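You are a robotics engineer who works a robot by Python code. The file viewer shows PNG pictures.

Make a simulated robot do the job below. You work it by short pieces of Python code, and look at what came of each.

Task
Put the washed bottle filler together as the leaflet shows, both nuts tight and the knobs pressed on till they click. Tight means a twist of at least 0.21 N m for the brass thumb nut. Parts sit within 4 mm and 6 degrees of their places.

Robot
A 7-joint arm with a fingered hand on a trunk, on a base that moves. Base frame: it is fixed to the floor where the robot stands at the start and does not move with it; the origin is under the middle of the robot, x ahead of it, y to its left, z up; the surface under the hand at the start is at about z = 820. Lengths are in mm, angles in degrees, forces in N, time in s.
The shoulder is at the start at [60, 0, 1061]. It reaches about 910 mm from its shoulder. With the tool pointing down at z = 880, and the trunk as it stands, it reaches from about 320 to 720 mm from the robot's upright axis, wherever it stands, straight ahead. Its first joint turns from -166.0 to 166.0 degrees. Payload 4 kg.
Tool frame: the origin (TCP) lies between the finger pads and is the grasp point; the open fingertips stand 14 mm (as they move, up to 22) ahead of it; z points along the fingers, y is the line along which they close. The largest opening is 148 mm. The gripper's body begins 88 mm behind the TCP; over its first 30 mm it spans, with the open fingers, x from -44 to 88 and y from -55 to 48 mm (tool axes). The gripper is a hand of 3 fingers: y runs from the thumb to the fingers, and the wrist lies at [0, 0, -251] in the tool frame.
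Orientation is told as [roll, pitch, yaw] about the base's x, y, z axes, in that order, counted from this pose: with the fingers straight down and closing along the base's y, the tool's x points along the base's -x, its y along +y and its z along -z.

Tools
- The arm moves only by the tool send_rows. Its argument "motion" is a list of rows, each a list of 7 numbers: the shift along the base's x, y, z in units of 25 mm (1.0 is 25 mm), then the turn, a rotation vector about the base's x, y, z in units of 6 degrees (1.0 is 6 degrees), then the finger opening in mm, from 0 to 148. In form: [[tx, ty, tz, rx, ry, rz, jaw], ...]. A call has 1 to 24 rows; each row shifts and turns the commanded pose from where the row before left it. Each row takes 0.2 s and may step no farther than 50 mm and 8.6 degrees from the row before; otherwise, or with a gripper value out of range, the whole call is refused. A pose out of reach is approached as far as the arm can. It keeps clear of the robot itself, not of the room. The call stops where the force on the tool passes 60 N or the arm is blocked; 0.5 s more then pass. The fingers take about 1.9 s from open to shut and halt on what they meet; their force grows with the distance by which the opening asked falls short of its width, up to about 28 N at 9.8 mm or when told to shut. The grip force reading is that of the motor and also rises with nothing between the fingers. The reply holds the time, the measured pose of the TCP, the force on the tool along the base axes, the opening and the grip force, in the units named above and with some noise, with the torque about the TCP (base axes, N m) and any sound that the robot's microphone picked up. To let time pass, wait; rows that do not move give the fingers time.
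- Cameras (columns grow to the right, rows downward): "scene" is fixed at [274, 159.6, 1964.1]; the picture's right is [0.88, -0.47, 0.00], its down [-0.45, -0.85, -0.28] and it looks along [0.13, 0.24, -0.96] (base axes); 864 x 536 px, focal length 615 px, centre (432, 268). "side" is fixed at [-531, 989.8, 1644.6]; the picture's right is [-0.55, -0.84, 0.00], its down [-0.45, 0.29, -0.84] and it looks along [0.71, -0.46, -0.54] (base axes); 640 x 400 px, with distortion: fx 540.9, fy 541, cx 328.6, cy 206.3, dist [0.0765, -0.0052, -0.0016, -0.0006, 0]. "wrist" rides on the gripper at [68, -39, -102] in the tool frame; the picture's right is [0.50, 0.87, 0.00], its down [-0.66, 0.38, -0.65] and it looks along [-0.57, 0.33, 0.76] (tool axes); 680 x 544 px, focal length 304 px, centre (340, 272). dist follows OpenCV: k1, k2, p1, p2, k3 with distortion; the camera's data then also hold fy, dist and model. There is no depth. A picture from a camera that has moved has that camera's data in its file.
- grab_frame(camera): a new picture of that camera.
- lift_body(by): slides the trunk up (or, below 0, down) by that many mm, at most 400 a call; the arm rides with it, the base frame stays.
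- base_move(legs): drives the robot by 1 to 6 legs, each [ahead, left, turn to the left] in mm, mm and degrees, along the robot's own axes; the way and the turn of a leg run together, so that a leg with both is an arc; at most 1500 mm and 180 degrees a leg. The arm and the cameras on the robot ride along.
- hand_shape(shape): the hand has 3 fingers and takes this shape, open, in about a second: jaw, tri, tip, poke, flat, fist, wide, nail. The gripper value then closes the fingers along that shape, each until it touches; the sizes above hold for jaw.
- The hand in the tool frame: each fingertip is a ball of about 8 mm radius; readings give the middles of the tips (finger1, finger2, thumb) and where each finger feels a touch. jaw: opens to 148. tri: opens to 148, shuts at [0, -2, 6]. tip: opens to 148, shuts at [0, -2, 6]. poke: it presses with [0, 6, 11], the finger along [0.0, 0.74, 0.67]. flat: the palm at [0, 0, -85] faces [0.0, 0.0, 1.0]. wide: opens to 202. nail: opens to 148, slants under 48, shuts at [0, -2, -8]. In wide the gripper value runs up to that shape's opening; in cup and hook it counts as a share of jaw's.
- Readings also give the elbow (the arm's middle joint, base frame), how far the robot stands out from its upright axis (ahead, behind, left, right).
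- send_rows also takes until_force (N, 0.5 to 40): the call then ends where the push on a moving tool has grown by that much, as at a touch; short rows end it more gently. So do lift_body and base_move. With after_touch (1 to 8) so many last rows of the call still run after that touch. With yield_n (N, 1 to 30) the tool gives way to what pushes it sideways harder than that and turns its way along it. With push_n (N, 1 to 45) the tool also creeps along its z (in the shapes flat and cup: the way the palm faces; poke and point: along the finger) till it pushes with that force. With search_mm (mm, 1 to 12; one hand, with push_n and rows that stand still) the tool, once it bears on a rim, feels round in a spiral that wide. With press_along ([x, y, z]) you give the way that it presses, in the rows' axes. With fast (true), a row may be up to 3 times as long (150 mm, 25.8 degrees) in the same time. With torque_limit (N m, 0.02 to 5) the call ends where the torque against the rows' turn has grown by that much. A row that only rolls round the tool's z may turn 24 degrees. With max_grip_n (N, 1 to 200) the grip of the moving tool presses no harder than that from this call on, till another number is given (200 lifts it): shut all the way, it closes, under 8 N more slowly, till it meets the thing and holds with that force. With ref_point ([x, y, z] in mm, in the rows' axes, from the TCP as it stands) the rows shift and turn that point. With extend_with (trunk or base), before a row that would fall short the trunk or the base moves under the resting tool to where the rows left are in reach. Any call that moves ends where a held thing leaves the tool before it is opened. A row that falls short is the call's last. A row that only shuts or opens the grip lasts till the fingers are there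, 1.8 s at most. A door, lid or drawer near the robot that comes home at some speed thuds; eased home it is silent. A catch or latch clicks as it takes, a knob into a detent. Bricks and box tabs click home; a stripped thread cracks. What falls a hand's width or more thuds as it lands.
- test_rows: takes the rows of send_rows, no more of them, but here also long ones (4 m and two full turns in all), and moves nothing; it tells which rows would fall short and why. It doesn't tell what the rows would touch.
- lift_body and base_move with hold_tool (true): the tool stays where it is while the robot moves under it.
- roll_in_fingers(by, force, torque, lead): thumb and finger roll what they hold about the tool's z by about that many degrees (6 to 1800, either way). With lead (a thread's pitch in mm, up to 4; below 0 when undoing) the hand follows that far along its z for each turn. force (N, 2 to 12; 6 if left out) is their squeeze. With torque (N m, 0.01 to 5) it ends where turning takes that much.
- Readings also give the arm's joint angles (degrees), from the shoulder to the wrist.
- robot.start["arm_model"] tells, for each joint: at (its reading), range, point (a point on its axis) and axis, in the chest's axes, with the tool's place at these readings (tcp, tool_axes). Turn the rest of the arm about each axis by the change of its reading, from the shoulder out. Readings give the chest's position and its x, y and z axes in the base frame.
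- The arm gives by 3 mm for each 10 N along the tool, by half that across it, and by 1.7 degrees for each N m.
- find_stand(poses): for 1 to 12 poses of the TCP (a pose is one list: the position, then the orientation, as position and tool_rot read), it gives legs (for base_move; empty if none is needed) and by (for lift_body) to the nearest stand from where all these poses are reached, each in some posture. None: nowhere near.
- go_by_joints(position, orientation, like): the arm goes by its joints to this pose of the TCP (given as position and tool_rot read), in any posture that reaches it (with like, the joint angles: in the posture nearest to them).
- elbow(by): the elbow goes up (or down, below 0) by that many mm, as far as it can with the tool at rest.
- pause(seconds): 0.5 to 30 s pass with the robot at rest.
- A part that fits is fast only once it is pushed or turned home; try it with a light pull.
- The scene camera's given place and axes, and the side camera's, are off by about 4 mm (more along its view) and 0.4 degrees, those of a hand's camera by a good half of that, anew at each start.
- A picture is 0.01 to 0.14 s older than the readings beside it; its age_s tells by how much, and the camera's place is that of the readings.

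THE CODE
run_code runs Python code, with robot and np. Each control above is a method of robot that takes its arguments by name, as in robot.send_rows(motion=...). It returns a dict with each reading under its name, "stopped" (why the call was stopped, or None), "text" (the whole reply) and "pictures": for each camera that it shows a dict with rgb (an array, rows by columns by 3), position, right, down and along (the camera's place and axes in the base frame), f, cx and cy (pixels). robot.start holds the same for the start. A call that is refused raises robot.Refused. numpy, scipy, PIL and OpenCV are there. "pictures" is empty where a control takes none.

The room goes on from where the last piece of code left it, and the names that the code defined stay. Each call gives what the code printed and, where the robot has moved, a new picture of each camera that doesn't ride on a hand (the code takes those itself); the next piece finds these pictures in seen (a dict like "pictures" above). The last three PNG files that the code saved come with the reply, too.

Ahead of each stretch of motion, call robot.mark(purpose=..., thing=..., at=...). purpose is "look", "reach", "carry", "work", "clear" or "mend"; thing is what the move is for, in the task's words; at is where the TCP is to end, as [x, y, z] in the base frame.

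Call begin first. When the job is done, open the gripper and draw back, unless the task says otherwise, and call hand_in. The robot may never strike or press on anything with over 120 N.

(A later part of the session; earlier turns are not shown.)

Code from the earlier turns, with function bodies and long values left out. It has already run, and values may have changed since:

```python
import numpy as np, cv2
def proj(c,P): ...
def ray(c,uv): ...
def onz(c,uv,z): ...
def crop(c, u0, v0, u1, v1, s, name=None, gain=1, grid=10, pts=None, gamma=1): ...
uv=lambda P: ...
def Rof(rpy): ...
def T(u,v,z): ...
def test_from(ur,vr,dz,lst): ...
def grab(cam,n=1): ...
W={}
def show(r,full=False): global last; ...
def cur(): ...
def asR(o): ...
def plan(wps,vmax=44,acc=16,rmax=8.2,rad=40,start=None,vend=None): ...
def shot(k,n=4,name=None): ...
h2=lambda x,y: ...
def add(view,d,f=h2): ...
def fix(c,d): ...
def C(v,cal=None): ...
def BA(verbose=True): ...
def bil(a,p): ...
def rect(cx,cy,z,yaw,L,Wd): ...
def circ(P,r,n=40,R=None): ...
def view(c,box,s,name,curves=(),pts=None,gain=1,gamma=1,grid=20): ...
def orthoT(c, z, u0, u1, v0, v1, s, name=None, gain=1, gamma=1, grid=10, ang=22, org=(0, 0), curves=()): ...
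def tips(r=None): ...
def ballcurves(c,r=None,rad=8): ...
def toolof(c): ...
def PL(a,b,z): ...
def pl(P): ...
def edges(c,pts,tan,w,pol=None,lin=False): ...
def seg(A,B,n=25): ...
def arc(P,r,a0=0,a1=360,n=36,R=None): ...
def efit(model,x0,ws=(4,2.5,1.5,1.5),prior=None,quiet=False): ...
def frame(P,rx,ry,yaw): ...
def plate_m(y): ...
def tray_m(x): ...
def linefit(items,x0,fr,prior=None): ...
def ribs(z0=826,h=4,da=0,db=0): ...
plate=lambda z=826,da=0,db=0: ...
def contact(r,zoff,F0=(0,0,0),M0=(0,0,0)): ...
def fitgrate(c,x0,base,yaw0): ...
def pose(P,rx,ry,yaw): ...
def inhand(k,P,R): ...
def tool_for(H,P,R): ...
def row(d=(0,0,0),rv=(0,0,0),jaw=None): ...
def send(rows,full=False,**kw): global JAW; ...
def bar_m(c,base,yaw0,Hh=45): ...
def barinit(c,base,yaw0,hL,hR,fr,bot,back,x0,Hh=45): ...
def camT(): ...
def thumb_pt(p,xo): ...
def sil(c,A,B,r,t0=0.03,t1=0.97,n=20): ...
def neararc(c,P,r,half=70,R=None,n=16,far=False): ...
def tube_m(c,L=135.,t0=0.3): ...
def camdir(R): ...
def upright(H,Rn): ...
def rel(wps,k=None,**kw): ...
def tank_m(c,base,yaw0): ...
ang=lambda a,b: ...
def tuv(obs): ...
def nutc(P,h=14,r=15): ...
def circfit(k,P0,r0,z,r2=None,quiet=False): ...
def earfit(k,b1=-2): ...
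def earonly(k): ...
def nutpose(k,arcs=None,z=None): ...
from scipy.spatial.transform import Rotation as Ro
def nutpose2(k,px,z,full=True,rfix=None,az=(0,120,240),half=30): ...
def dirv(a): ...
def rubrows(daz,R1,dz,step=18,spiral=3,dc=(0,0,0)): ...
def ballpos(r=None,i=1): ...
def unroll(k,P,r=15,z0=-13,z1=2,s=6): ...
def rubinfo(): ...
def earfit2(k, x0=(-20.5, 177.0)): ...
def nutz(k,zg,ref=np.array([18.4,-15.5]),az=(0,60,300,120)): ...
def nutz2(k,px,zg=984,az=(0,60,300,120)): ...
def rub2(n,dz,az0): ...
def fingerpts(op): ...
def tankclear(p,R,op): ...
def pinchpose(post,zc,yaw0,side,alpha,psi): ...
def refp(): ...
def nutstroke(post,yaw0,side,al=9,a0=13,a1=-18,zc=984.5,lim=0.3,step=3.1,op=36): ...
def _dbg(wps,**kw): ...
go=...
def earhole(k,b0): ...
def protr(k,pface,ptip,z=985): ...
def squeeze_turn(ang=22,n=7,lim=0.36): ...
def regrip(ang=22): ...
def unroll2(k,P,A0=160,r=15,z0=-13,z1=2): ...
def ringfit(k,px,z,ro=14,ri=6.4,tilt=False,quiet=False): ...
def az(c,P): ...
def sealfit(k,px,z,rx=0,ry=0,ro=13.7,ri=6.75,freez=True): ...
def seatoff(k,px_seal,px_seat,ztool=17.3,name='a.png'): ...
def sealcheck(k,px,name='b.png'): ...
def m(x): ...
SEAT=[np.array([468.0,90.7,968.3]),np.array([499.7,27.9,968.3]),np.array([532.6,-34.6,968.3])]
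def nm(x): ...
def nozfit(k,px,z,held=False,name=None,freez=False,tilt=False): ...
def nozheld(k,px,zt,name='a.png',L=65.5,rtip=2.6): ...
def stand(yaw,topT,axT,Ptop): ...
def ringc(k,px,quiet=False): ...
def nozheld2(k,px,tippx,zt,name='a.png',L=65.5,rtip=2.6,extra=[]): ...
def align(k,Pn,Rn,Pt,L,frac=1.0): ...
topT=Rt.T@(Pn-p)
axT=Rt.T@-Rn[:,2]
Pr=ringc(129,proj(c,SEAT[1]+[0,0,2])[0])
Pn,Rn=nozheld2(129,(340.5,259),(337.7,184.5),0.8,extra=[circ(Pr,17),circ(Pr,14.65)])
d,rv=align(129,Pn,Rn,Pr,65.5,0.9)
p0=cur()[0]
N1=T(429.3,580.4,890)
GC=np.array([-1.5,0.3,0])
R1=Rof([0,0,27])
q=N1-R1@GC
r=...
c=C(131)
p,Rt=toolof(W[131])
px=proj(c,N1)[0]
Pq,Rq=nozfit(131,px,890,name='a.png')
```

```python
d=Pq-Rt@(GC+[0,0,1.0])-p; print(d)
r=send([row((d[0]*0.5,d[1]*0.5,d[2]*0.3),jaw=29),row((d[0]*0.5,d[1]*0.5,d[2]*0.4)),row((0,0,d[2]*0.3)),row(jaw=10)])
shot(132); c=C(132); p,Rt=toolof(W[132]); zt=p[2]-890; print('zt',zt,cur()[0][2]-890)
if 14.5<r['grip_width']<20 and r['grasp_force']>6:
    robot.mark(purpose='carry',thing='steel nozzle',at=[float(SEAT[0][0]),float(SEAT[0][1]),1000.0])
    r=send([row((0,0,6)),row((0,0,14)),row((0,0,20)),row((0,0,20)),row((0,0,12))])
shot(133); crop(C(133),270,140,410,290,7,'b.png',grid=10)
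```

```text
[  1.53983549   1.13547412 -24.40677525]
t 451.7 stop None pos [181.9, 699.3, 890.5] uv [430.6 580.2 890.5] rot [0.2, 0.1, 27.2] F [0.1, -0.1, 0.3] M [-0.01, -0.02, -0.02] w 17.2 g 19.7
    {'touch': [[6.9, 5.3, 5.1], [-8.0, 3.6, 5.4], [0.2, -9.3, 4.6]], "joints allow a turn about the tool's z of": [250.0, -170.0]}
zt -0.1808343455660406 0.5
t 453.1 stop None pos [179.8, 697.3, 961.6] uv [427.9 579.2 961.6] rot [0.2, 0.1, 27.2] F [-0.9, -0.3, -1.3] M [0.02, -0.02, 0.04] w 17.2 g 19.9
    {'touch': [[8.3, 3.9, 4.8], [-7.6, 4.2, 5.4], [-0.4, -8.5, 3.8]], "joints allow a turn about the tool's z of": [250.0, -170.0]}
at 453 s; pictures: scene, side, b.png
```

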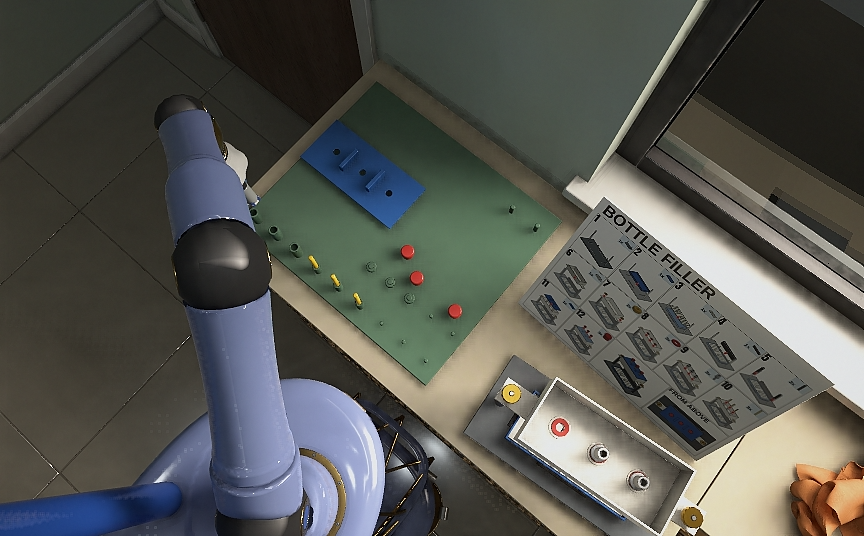

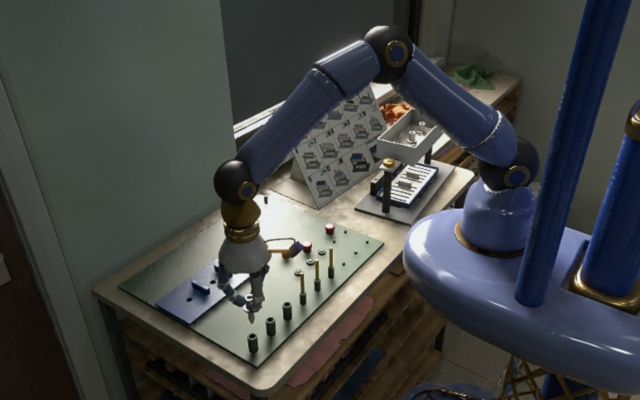

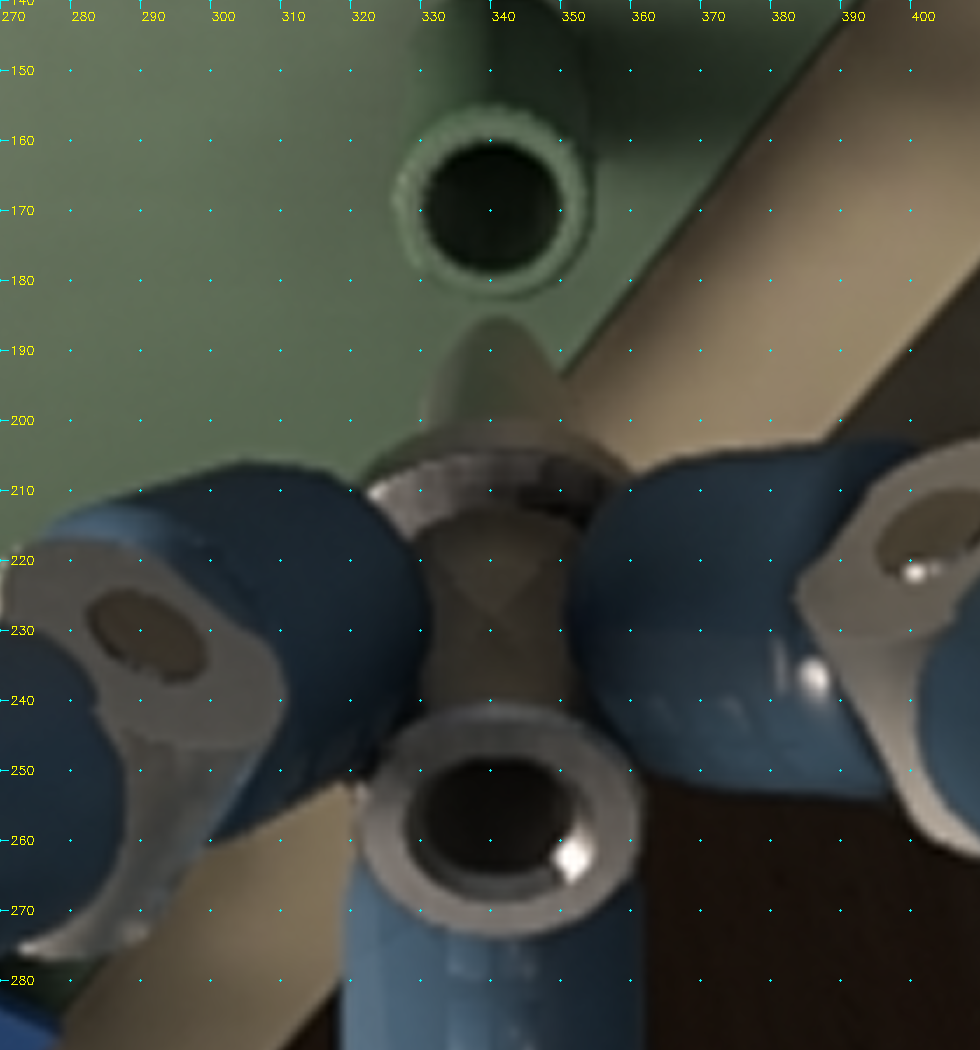

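```python
Pn,Rn=nozheld2(133,(341.5,257.5),(341.3,185.2),0.3)
p,Rt=toolof(W[133]); topT=Rt.T@(Pn-p); axT=Rt.T@-Rn[:,2]; print('tilt',np.degrees(np.arccos(axT[2])))
q,R1=stand(27,topT,axT,np.array([*SEAT[0][:2],999.0])); print([round(tankclear(q,R1,op),1) for op in (17,27)])
p0=cur()[0]
r=go([(p0+[0,0,45],27),(T(445,280,1108),27),(np.array([q[0],q[1],1112]),R1),(np.array([q[0],q[1],1047]),R1)],vmax=44,acc=14,rad=40)
shot(134); c=C(134); p,Rt=toolof(W[134])
Pr=ringc(134,proj(c,SEAT[0]+[0,0,2])[0]); print('ring',Pr)
Pn,Rn=nozheld2(134,(341.5,257.5),(341.3,185.2),0.3,extra=[circ(Pr,17),circ(Pr,14.65)])
d,rv=align(134,Pn,Rn,Pr,65.5,0.9); print(d,rv)
```

```text
fit [ 1.8074e+02  6.9886e+02  9.6179e+02 -1.3000e-01  3.9000e-01] inl 59/98 med 0.21
start tilt [0.15810573 0.20649662] top [-1.14286571  0.38628035  0.299037  ] axis(tool) [ 0.00543327 -0.00143155  0.99998421] tip [180.29380574 698.71618573 896.28964798]
tilt 0.3219294699623827
[np.float64(4.3), np.float64(2.4)]
t 457.9 stop None pos [467.4, 92.3, 1047.2] uv [ 467.9  -89.5 1047.2] rot [-0.3, -0.2, 27.2] F [0.3, -0.4, -1.4] M [0.01, -0.03, 0.03] w 17.3 g 20.4
    {'touch': [[8.5, 4.0, 5.0], [-7.6, 3.6, 5.0], [0.1, -9.5, 4.1]], "joints allow a turn about the tool's z of": [350.0, -50.0]}
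fit [468.97  91.4 ] inl 54/60 med 0.16
ring [468.96500899  91.40000487 970.3       ]
fit [ 4.6831e+02  9.3650e+01  1.0472e+03 -1.6300e+00 -4.1000e-01] inl 73/98 med 0.23
start tilt [-0.00406495 -0.31969149] top [-1.66870298  0.84726198  0.30450174] axis(tool) [ 0.01166854 -0.02481679  0.99962392] tip [468.78066168  91.78634189 981.72802876]
[ 0.61094863 -2.07059492  0.        ] [ 1.46718268  0.3716189  -0.        ]
at 458 s; pictures: scene, side, a.png
```

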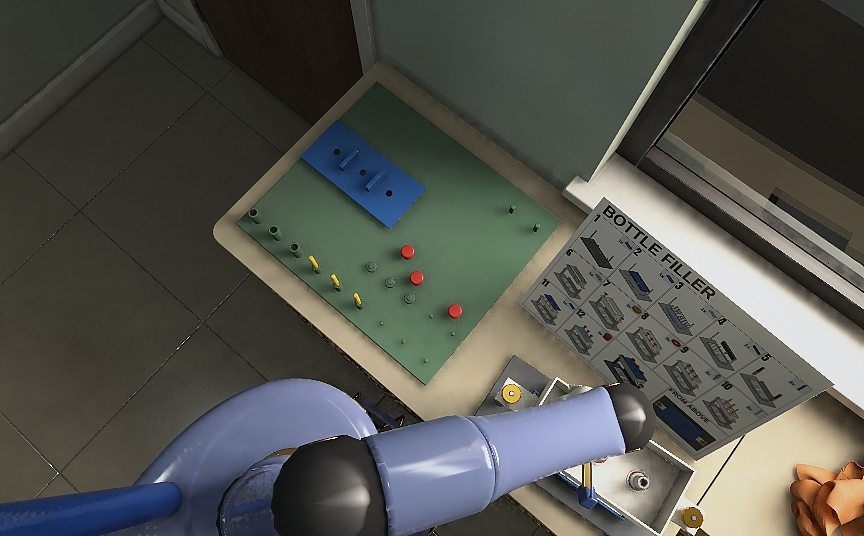

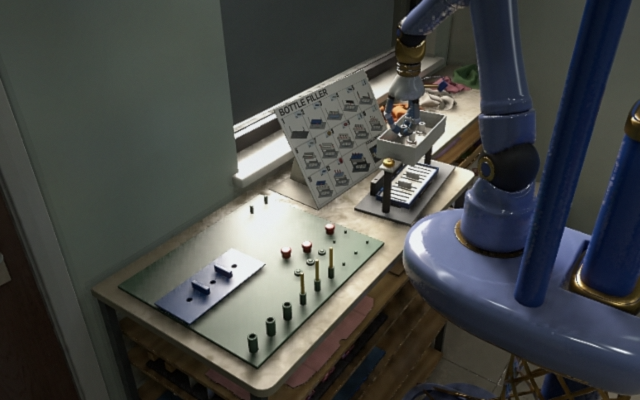

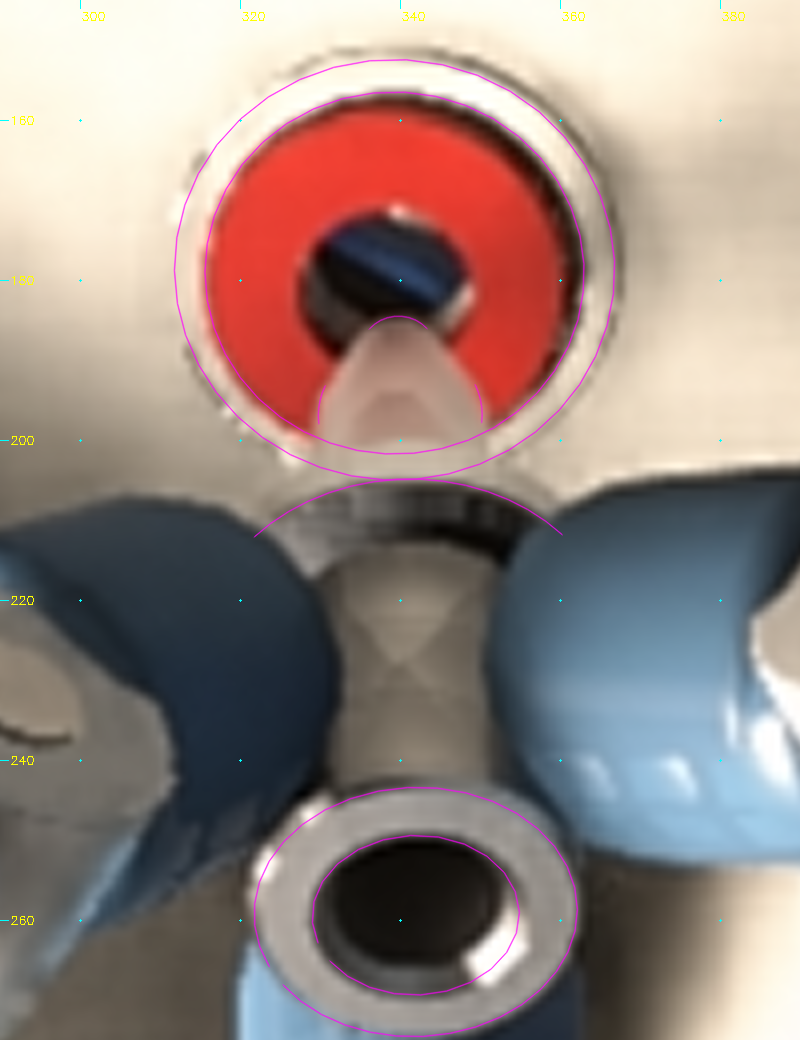

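```python
d,rv=align(134,Pn,Rn,Pr,65.5,0.7)
r=send([row(d*0.7+[0,0,-3],rv*0.6),row(d*0.3+[0,0,-5],rv*0.4),row((0,0,-5)),row((0,0,-5)),row((0,0,-5)),row((0,0,-5)),row((0,0,-5)),row((0,0,-5)),row((0,0,-5)),row((0,0,-3)),row((0,0,-2)),row((0,0,-2)),row((0,0,-2)),row((0,0,-2))],until_force=5)
if r['position'][2]<1001.0:
    p0=cur()[0]; robot.mark(purpose='clear',thing='steel nozzle',at=[float(p0[0]),float(p0[1]),1040])
    r=send([row(jaw=28)])
shot(135,name='a.png'); crop(C(135),270,150,410,290,7,'b.png',grid=10,gamma=0.7)
```

```text
t 461.2 stop stopped in row 14: the force on the tool changed by as much as was asked; the commanded pose now lies on the row's line, as far along as the tool got pos [467.3, 89.1, 999.6] uv [466.7 -92.4 999.6] rot [0.6, -0.6, 27.2] F [0.9, 0.2, -0.4] M [-0.03, 0.02, -0.02] w 17.3 g 21.4
    {'touch': [[6.7, 5.3, 4.3], [-7.6, 5.4, 5.4], [0.0, -8.5, 4.0]], "joints allow a turn about the tool's z of": [350.0, -90.0], 'stopped in row 14': "the force on the tool changed by as much as was asked; the commanded pose now lies on the row's line, as far along as the tool got"}
t 462.6 stop None pos [467.4, 89.1, 999.6] uv [466.7 -92.5 999.6] rot [0.6, -0.6, 27.2] F [0.0, 0.4, 0.6] M [0.04, -0.03, 0.01] w 28.7 g 0.1
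    {'mean force': [0.04, 0.27, 0.3], "joints allow a turn about the tool's z of": [350.0, -90.0]}
at 463 s; pictures: scene, side, a.png, b.png
```

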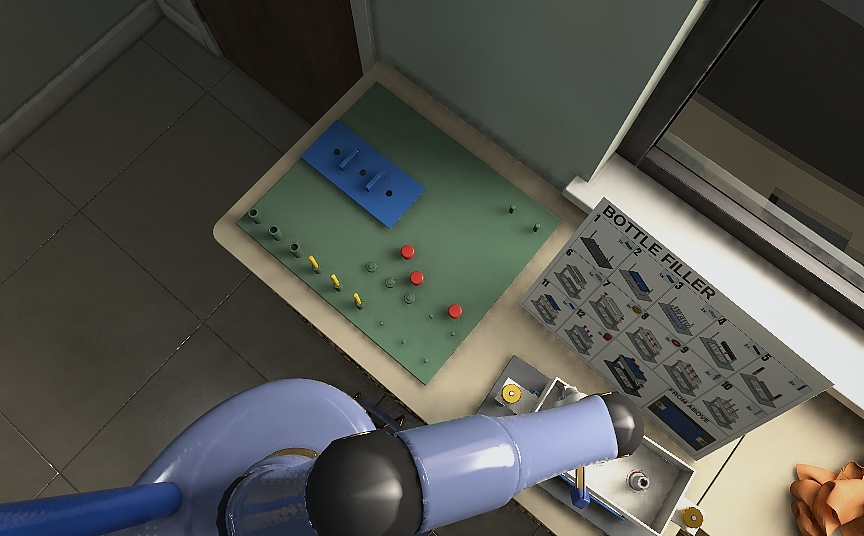

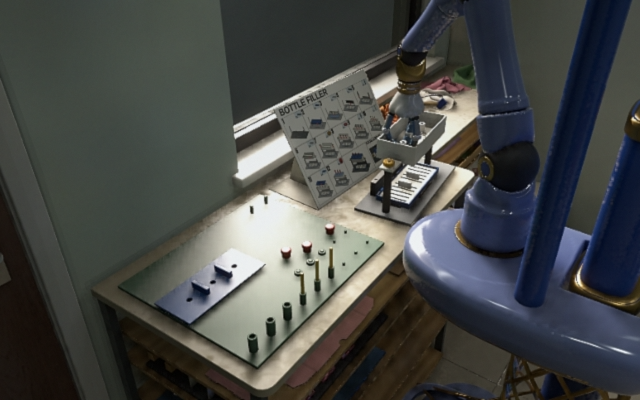

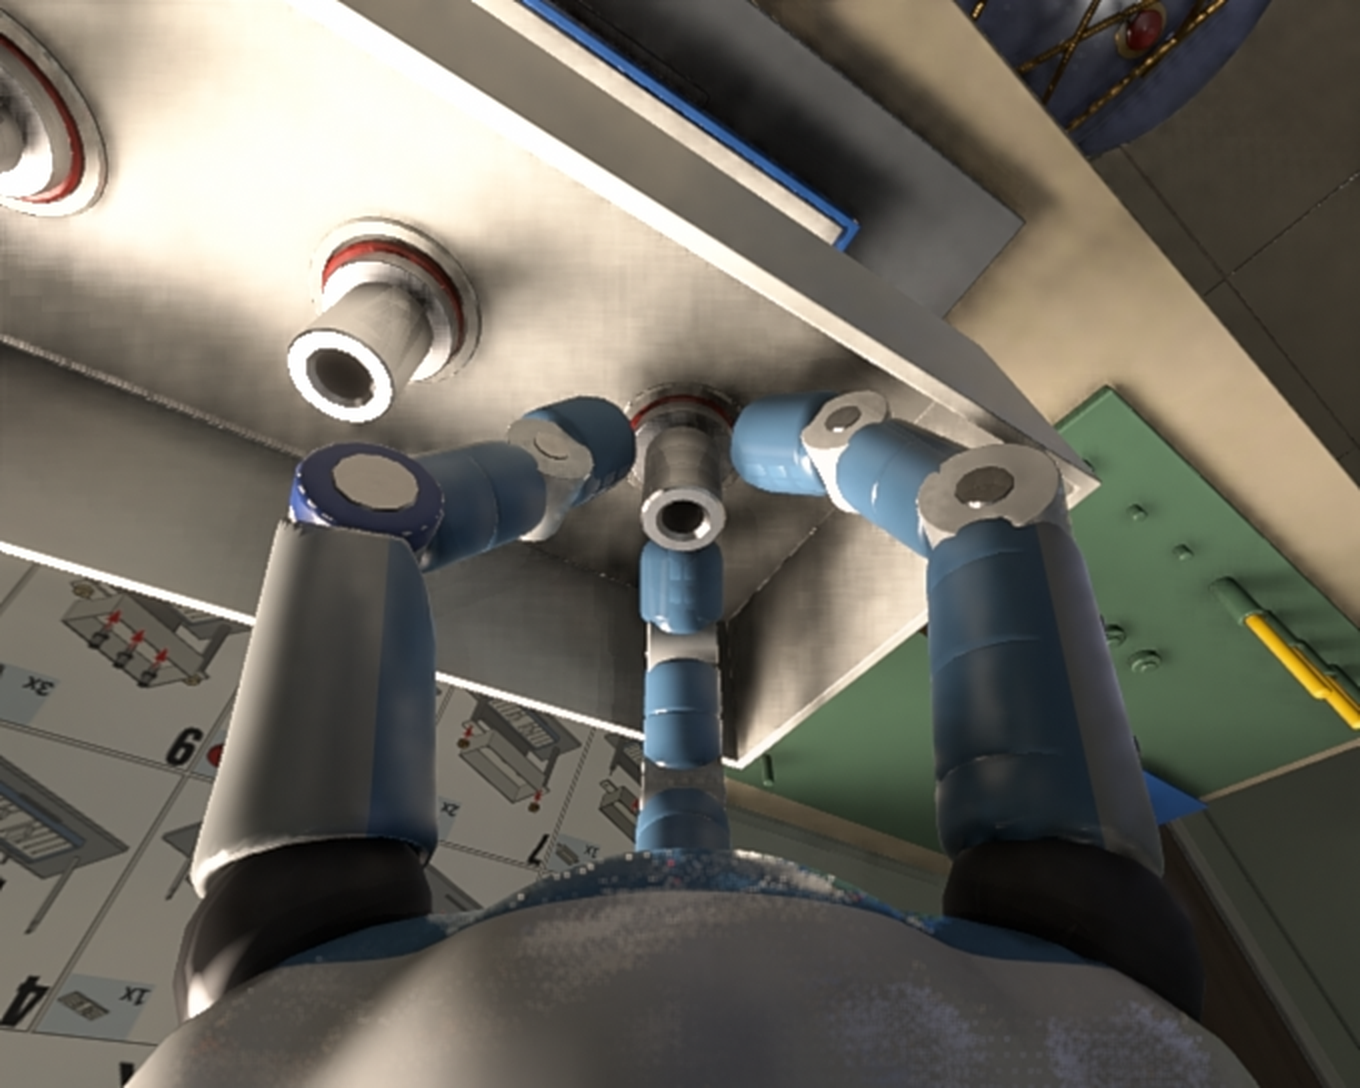

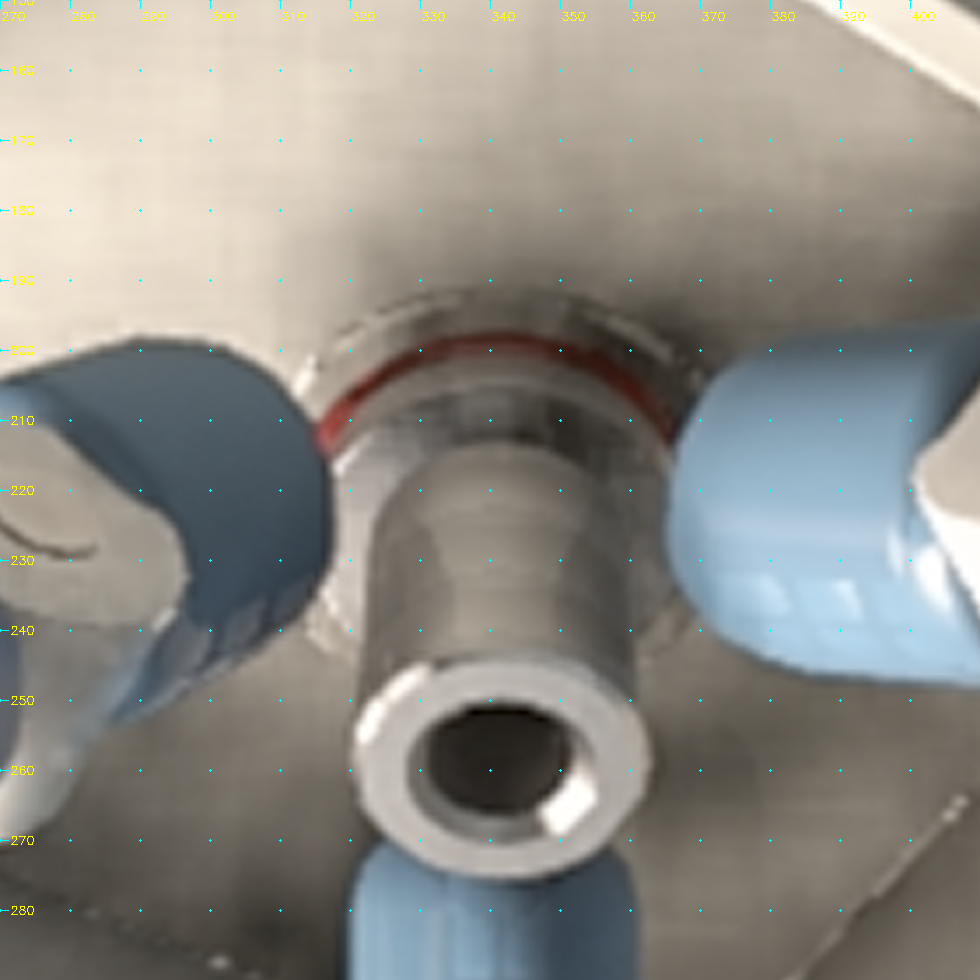

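```python
p0=cur()[0]; RODS=[T(428.5,311,908.5),T(428.7,364.7,908.5),T(428.7,418.7,908.5)]; R1=Rof([0,0,25]); q=RODS[0]-R1@GC
robot.mark(purpose='reach',thing='yellow rod',at=[float(q[0]),float(q[1]),903.0])
r=go([(np.array([p0[0],p0[1],1035]),cur()[1],28),(np.array([p0[0],p0[1],1072]),27,28),(T(440,190,1052),26,26),(q+[0,0,85],25,25),(q+[0,0,26],25,25)],rad=40)
shot(136,name='a.png'); crop(C(136),270,120,430,280,7,'b.png',grid=10)
```

```text
t 466.0 stop None pos [280.9, 447.9, 932.0] uv [428.2 310.1 932. ] rot [0.4, 0.1, 25.1] F [0.1, -1.0, 0.1] M [-0.02, 0.0, 0.0] w 26.9 g 0.2
    {"joints allow a turn about the tool's z of": [300.0, -170.0]}
at 466 s; pictures: scene, side, a.png, b.png
```

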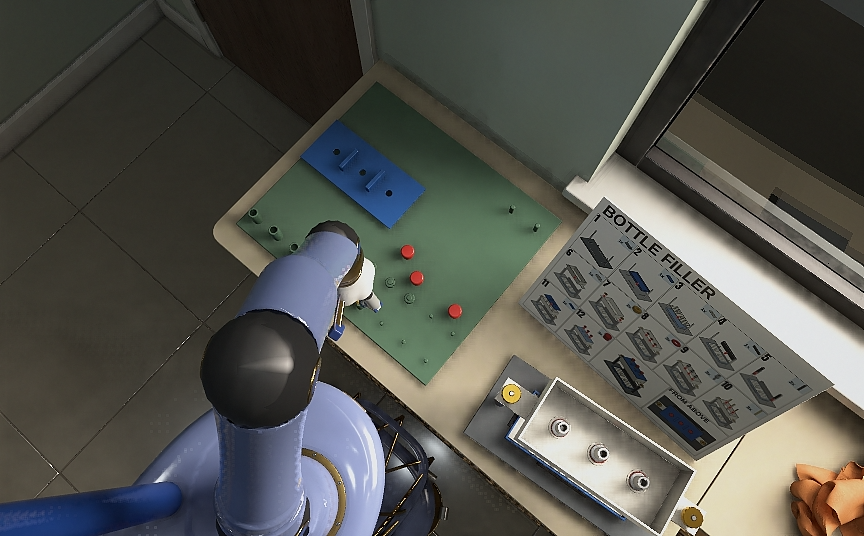

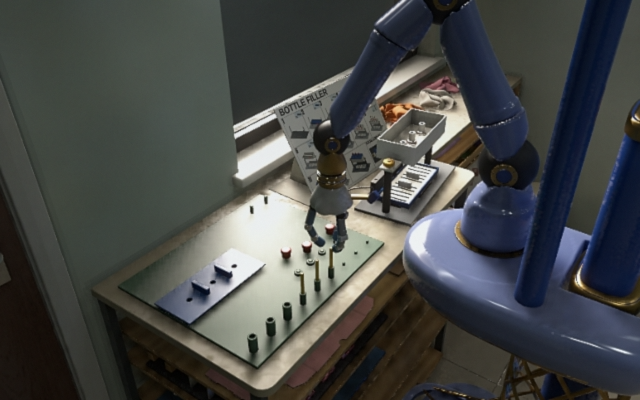

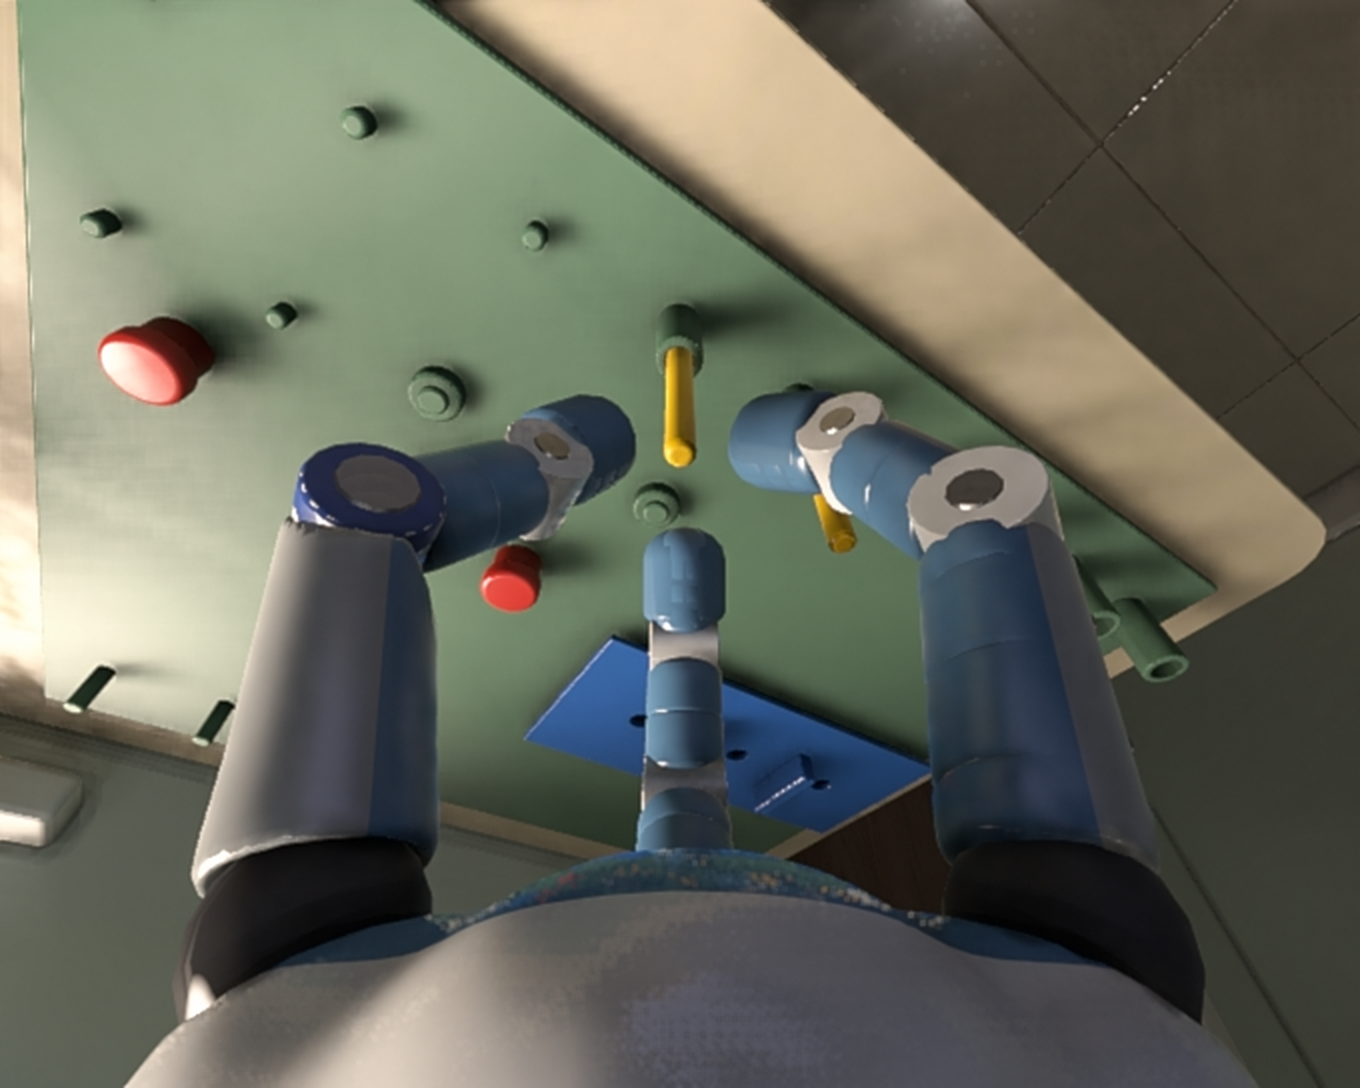

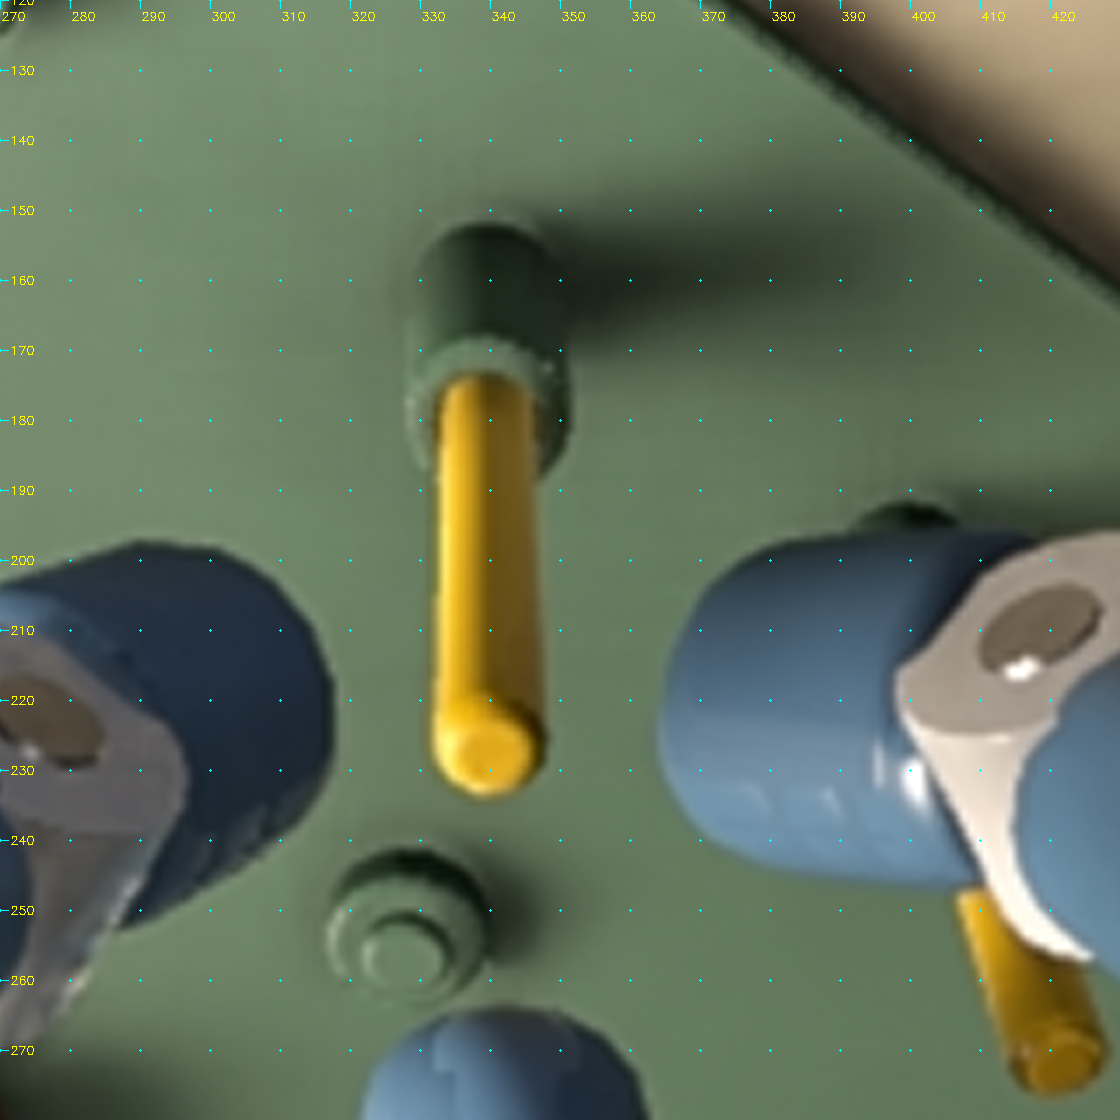

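```python
def rodstand(k,P0,name='a.png'):
    c=C(k); p,Rt=toolof(W[k]); a0=az(c,P0)
    def m(x):
        B=np.array([x[0],x[1],824.5]); Tp=np.array([x[0],x[1],x[2]])
        return [(c,arc(B,7.6,a0-70,a0+70,16)),(c,arc(Tp-[0,0,1.5],x[3],a0+100,a0+260,16))]+sil(c,B+[0,0,36],Tp,x[3],0.05,0.9,16)+sil(c,B,B+[0,0,27],7.6,0.1,0.9,8)
    x=efit(m,[P0[0],P0[1],908.5,4],ws=(4,3,2,1.5,1),prior=[20,20,2,.3])
    view(c,(300,130,380,260),8,name,[q[1][0] for q in m(x)]); P=x[:3]; print(uv(P),'tool',Rt.T@(P-p)); return P
c=C(136); p,Rt=toolof(W[136]); print(p,cur()[0], uv(onz(c,(340,227.5),908.5)))
Pq=rodstand(136,onz(c,(340,227.5),908.5))
```

```text
[279.099651   448.22095304 934.46832066] [280.9 447.9 932. ] [428.7 311.4 908.5]
fit [280.84 449.46 909.05   3.99] inl 76/80 med 0.08
[428.8 311.5 909.1] tool [-2.13643196  0.21138261 25.41638266]
at 466 s; pictures: a.png
```

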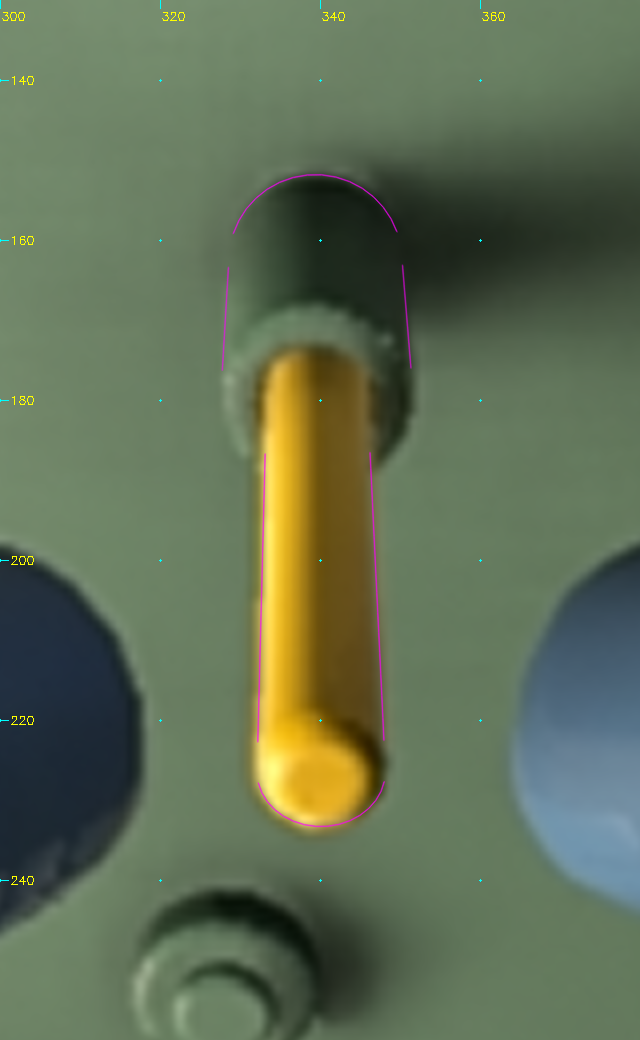

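```python
d=Pq-Rt@(GC+[0,0,-4.5])-p; print(d)
r=send([row((d[0]*0.5,d[1]*0.5,d[2]*0.3),jaw=20),row((d[0]*0.5,d[1]*0.5,d[2]*0.4)),row((0,0,d[2]*0.3)),row(jaw=2)],full=True)
shot(137); crop(C(137),280,150,400,290,7,'b.png',grid=10); print(toolof(W[137])[0])
```

```text
[  0.49066611   0.35310431 -29.91717591]
t: 468.2
position: [280.2, 448.0, 903.5]
tool_rot: [0.4, 0.0, 25.0]
ft_force: [0.6, 0.7, 0.2]
torque: [0.0, -0.01, 0.0]
grip_width: 4.7
grasp_force: 27.7
shape: tip
fingertips: [[6.6, 3.7, 5.4], [-7.2, 3.9, 5.0], [-0.1, -7.1, 5.9]]
touch: [[2.5, 1.7, 4.7], [-3.7, 1.2, 5.6], [0.1, -4.0, 4.7]]
joint angles: [-13.9, 26.5, 15.0, 130.2, -15.1, 24.7, -52.0]
elbow: [199.3, 301.8, 1432.0]
joints allow a turn about the tool's z of: [300.0, -170.0]
trunk travel left (down, up): [-583.0, 7.0]
robot x, y, heading: [1.7, 164.7, 21.7]
stands out: [423.0, 334.0, 341.0, 327.0]
chest position: [0.7, 163.4, 1147.1]
chest axes: [[0.9281, 0.3723, -0.0001], [-0.3723, 0.9281, -0.0001], [0.0, 0.0001, 1.0]]
[278.66231083 448.24065163 904.68837057]
at 468 s; pictures: scene, side, b.png
```

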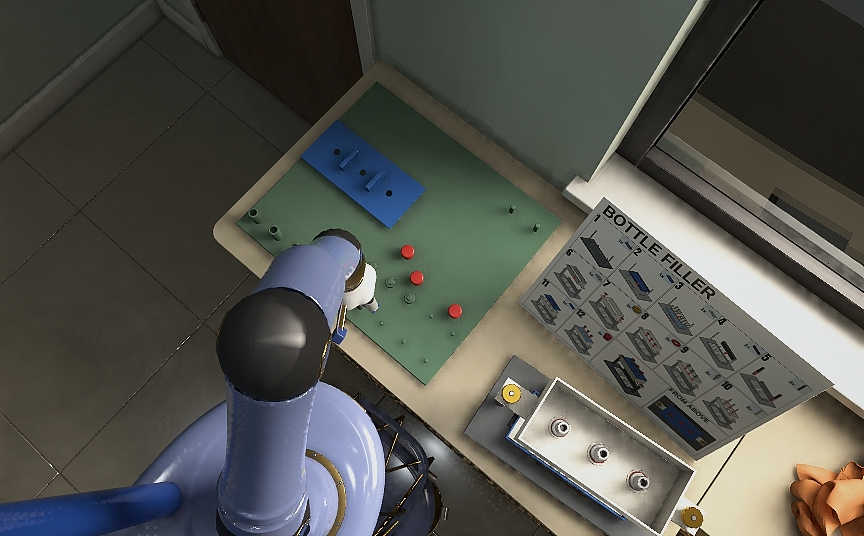

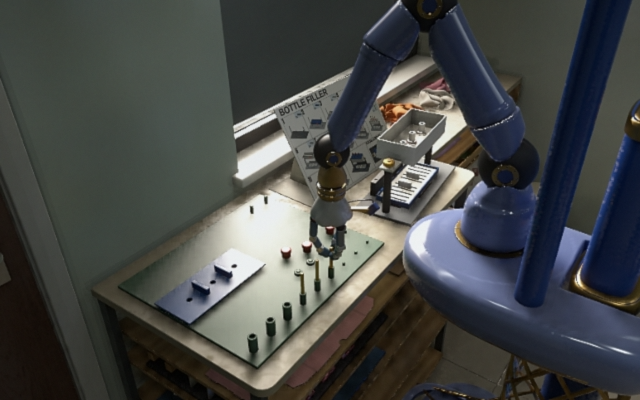

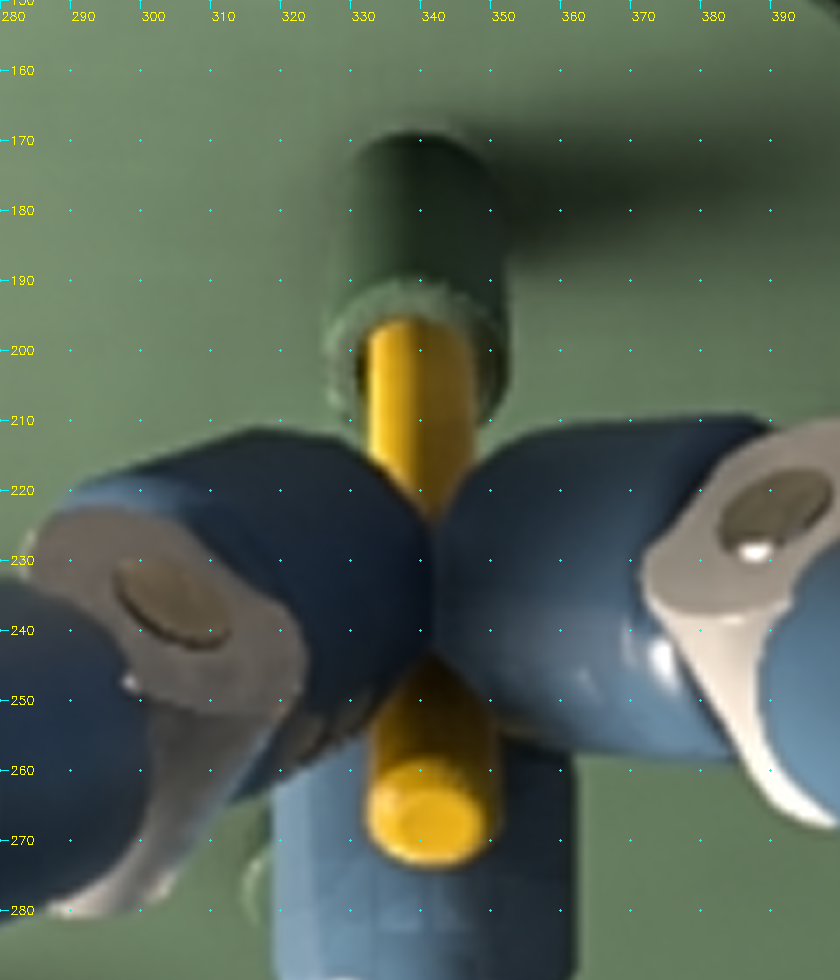

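```python
robot.mark(purpose='carry',thing='yellow rod',at=[float(SEAT[2][0]),float(SEAT[2][1]),1050.0])
r=send([row((0,0,6)),row((0,0,14)),row((0,0,20)),row((0,0,14))])
shot(138); crop(C(138),280,150,400,290,7,'b.png',grid=10)
s=C(grab('side',4)); pp=proj(s,cur()[0]-[0,0,45])[0]; crop(s,int(pp[0])-35,int(pp[1])-35,int(pp[0])+35,int(pp[1])+35,14,'a.png',grid=10,gamma=0.8)
```

```text
t 469.4 stop None pos [279.0, 449.3, 958.4] uv [427.  312.1 958.4] rot [0.4, 0.0, 25.0] F [0.2, 0.1, 0.1] M [-0.01, 0.01, 0.0] w 4.7 g 28.2
    {'touch': [[3.0, 2.0, 4.8], [-3.8, 1.6, 5.1], [0.6, -3.3, 5.4]], "joints allow a turn about the tool's z of": [300.0, -170.0]}
at 469 s; pictures: scene, side, b.png, a.png
```

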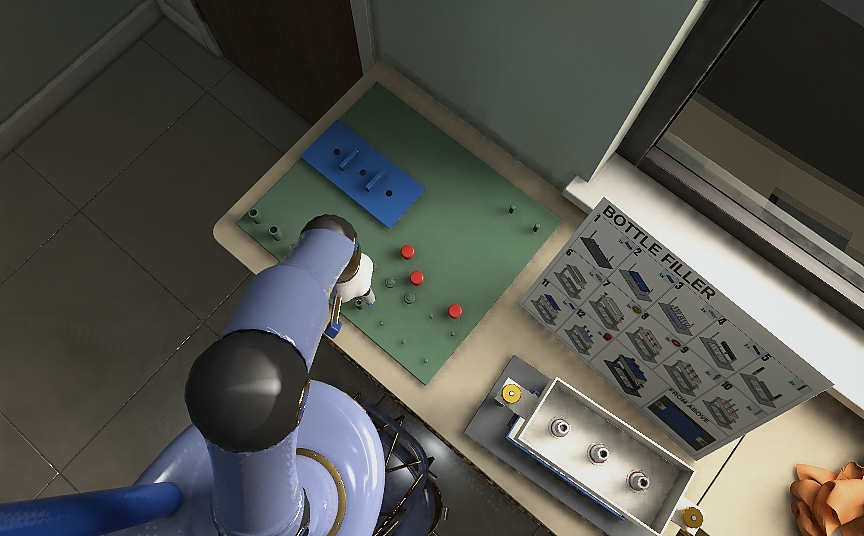

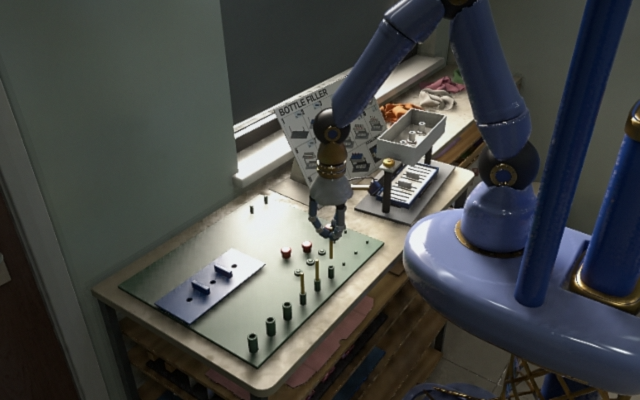

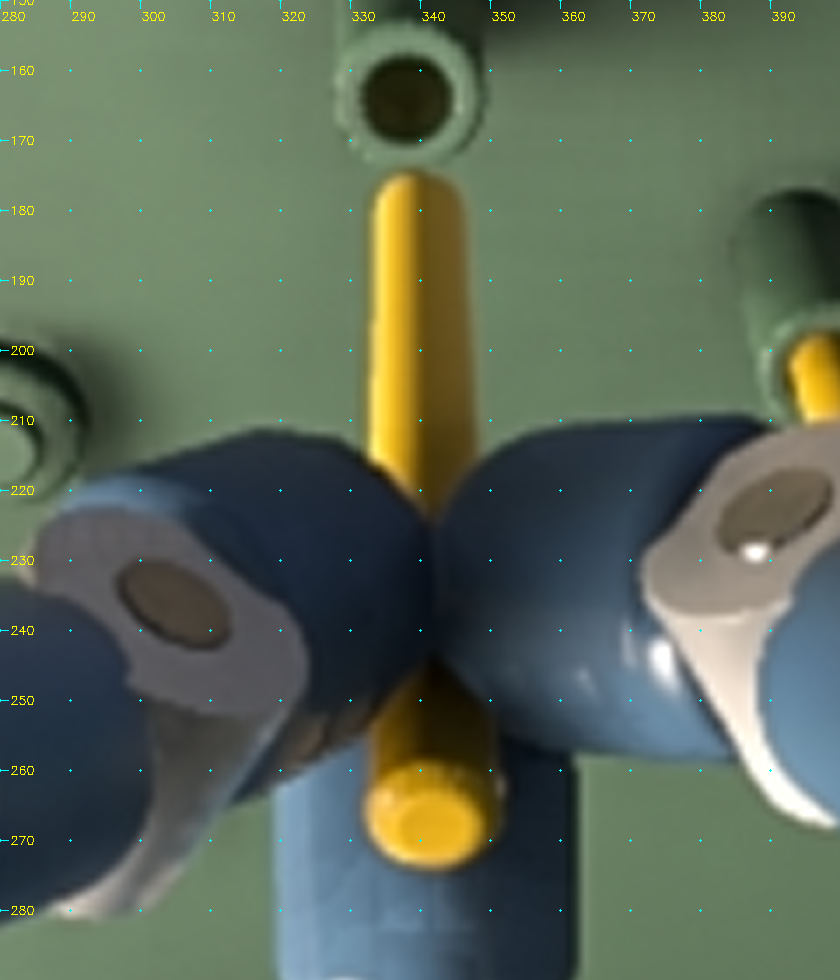

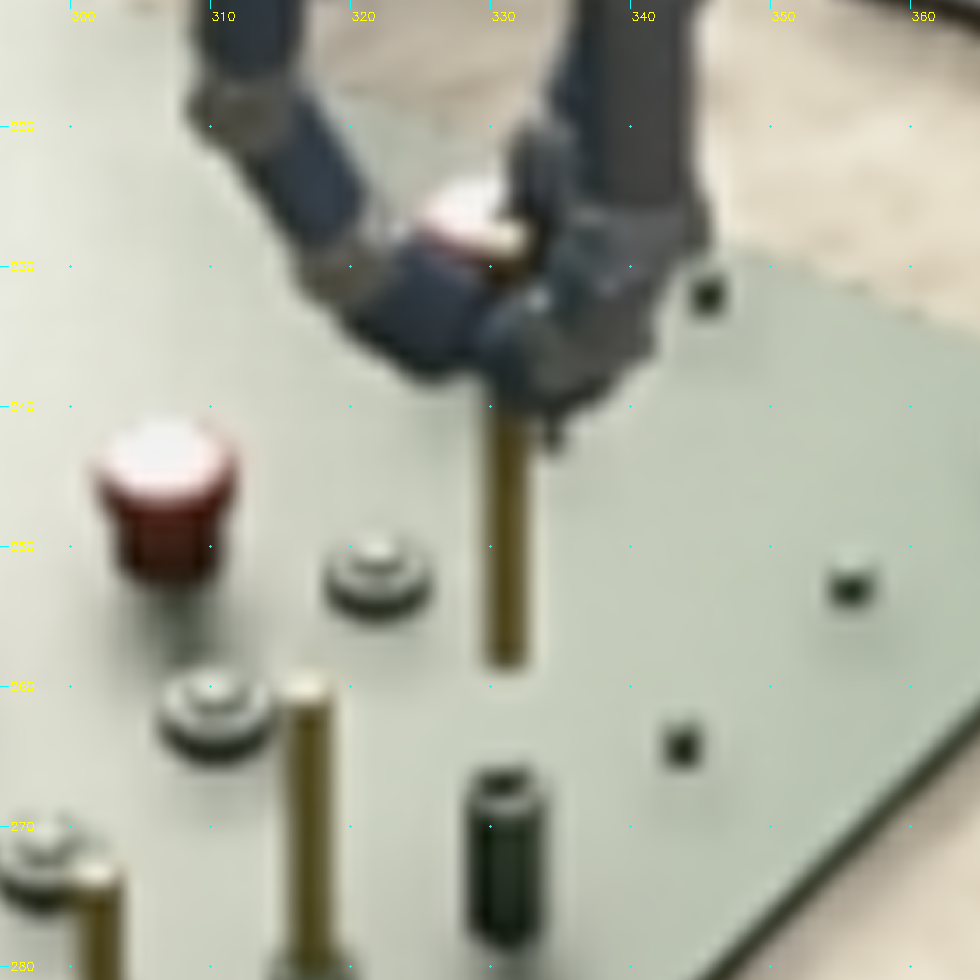

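```python
def rodheld(k,px,pxb,zt,L=84.5,name='a.png',extra=[],freeL=False):
    c=C(k); p,Rt=toolof(W[k]); P0=onz(c,px,p[2]-zt); a0=az(c,P0)
    Q=onz(c,pxb,P0[2]-L+1.5)-4*dirv(a0); a=(P0-Q)/np.linalg.norm(P0-Q); rv0=np.degrees(np.cross([0,0,1],a))
    def m(x):
        P=np.array(x[:3]); R=Ro.from_rotvec(np.radians([x[3],x[4],0])).as_matrix(); A=P-1.5*R[:,2]; B=P-(L-1.5)*R[:,2]
        return [(c,arc(A,4,a0+100,a0+260,16,R)),(c,arc(B,4,a0-70,a0+70,14,R))]+sil(c,A,B,4,0.48,0.97,16)
    x=efit(m,[*P0,rv0[0],rv0[1]],ws=(2,1.5,1,1),prior=[30,30,.01,9,9])
    P=x[:3]; R=Ro.from_rotvec(np.radians([x[3],x[4],0])).as_matrix()
    if name: view(c,(300,145,380,280),8,name,[q[1][0] for q in m(x)]+extra)
    print('top',Rt.T@(P-p),'axis(tool)',Rt.T@-R[:,2],'tip',P-L*R[:,2],'tilt',x[3:])
    return P,R
c=C(137); p,Rt=toolof(W[137]); a0=az(c,Pq)
def m(x):
    B=np.array([x[0],x[1],824.5]); return [(c,arc(B,7.6,a0-70,a0+70,16))]+sil(c,B,B+[0,0,27],7.6,0.1,0.9,8)
xb=efit(m,Pq[:2],ws=(3,2,1.5,1)); Tp=onz(c,(341.7,267.7),909); print('base',xb,'top',Tp,'tool',Rt.T@(Tp-p),Rt.T@(np.array([*xb,824.5])-p))
for L in (80,84.5): Pn,Rn=rodheld(138,(341.7,267.7),(339.7,174.3),-4.6,L=L)
s=C(grab('side',4)); 
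for q in [(331.1,258.2),(331,267.2),(331.2,227.5)]:
    d=ray(s,q); t=((Pn-s['position'])[:2]@d[:2])/(d[:2]@d[:2]); print(q,(s['position']+t*d).round(1))
```

```text
fit [280.52 449.25] inl 22/32 med 0.08
base [280.52432106 449.25321168] top [280.30997127 450.14265418 909.        ] tool [-2.29420727  1.05257746 -4.30711511] [-2.18468252 -0.37194975 80.18575903]
fit [281.12 452.27 964.95  -2.4    1.38] inl 59/62 med 0.09
top [-2.83156656  1.29300139 -4.59173898] axis(tool) [ 0.039464   -0.03403487  0.99864119] tip [279.19522544 448.92289467 885.04406669] tilt [-2.39585004  1.3764514 ]
fit [ 2.8101e+02  4.5220e+02  9.6495e+02 -1.1100e+00  4.8000e-01] inl 61/62 med 0.11
top [-2.70803413  1.2753126  -4.59197656] axis(tool) [ 0.01574416 -0.02035316  0.99966888] tip [280.30759438 450.56376523 880.46993349] tilt [-1.10848123  0.47765665]
(331.1, 258.2) [278.8 448.9 879.9]
(331, 267.2) [278.9 449.  853.6]
(331.2, 227.5) [278.7 448.7 965.4]
at 469 s; pictures: a.png
```

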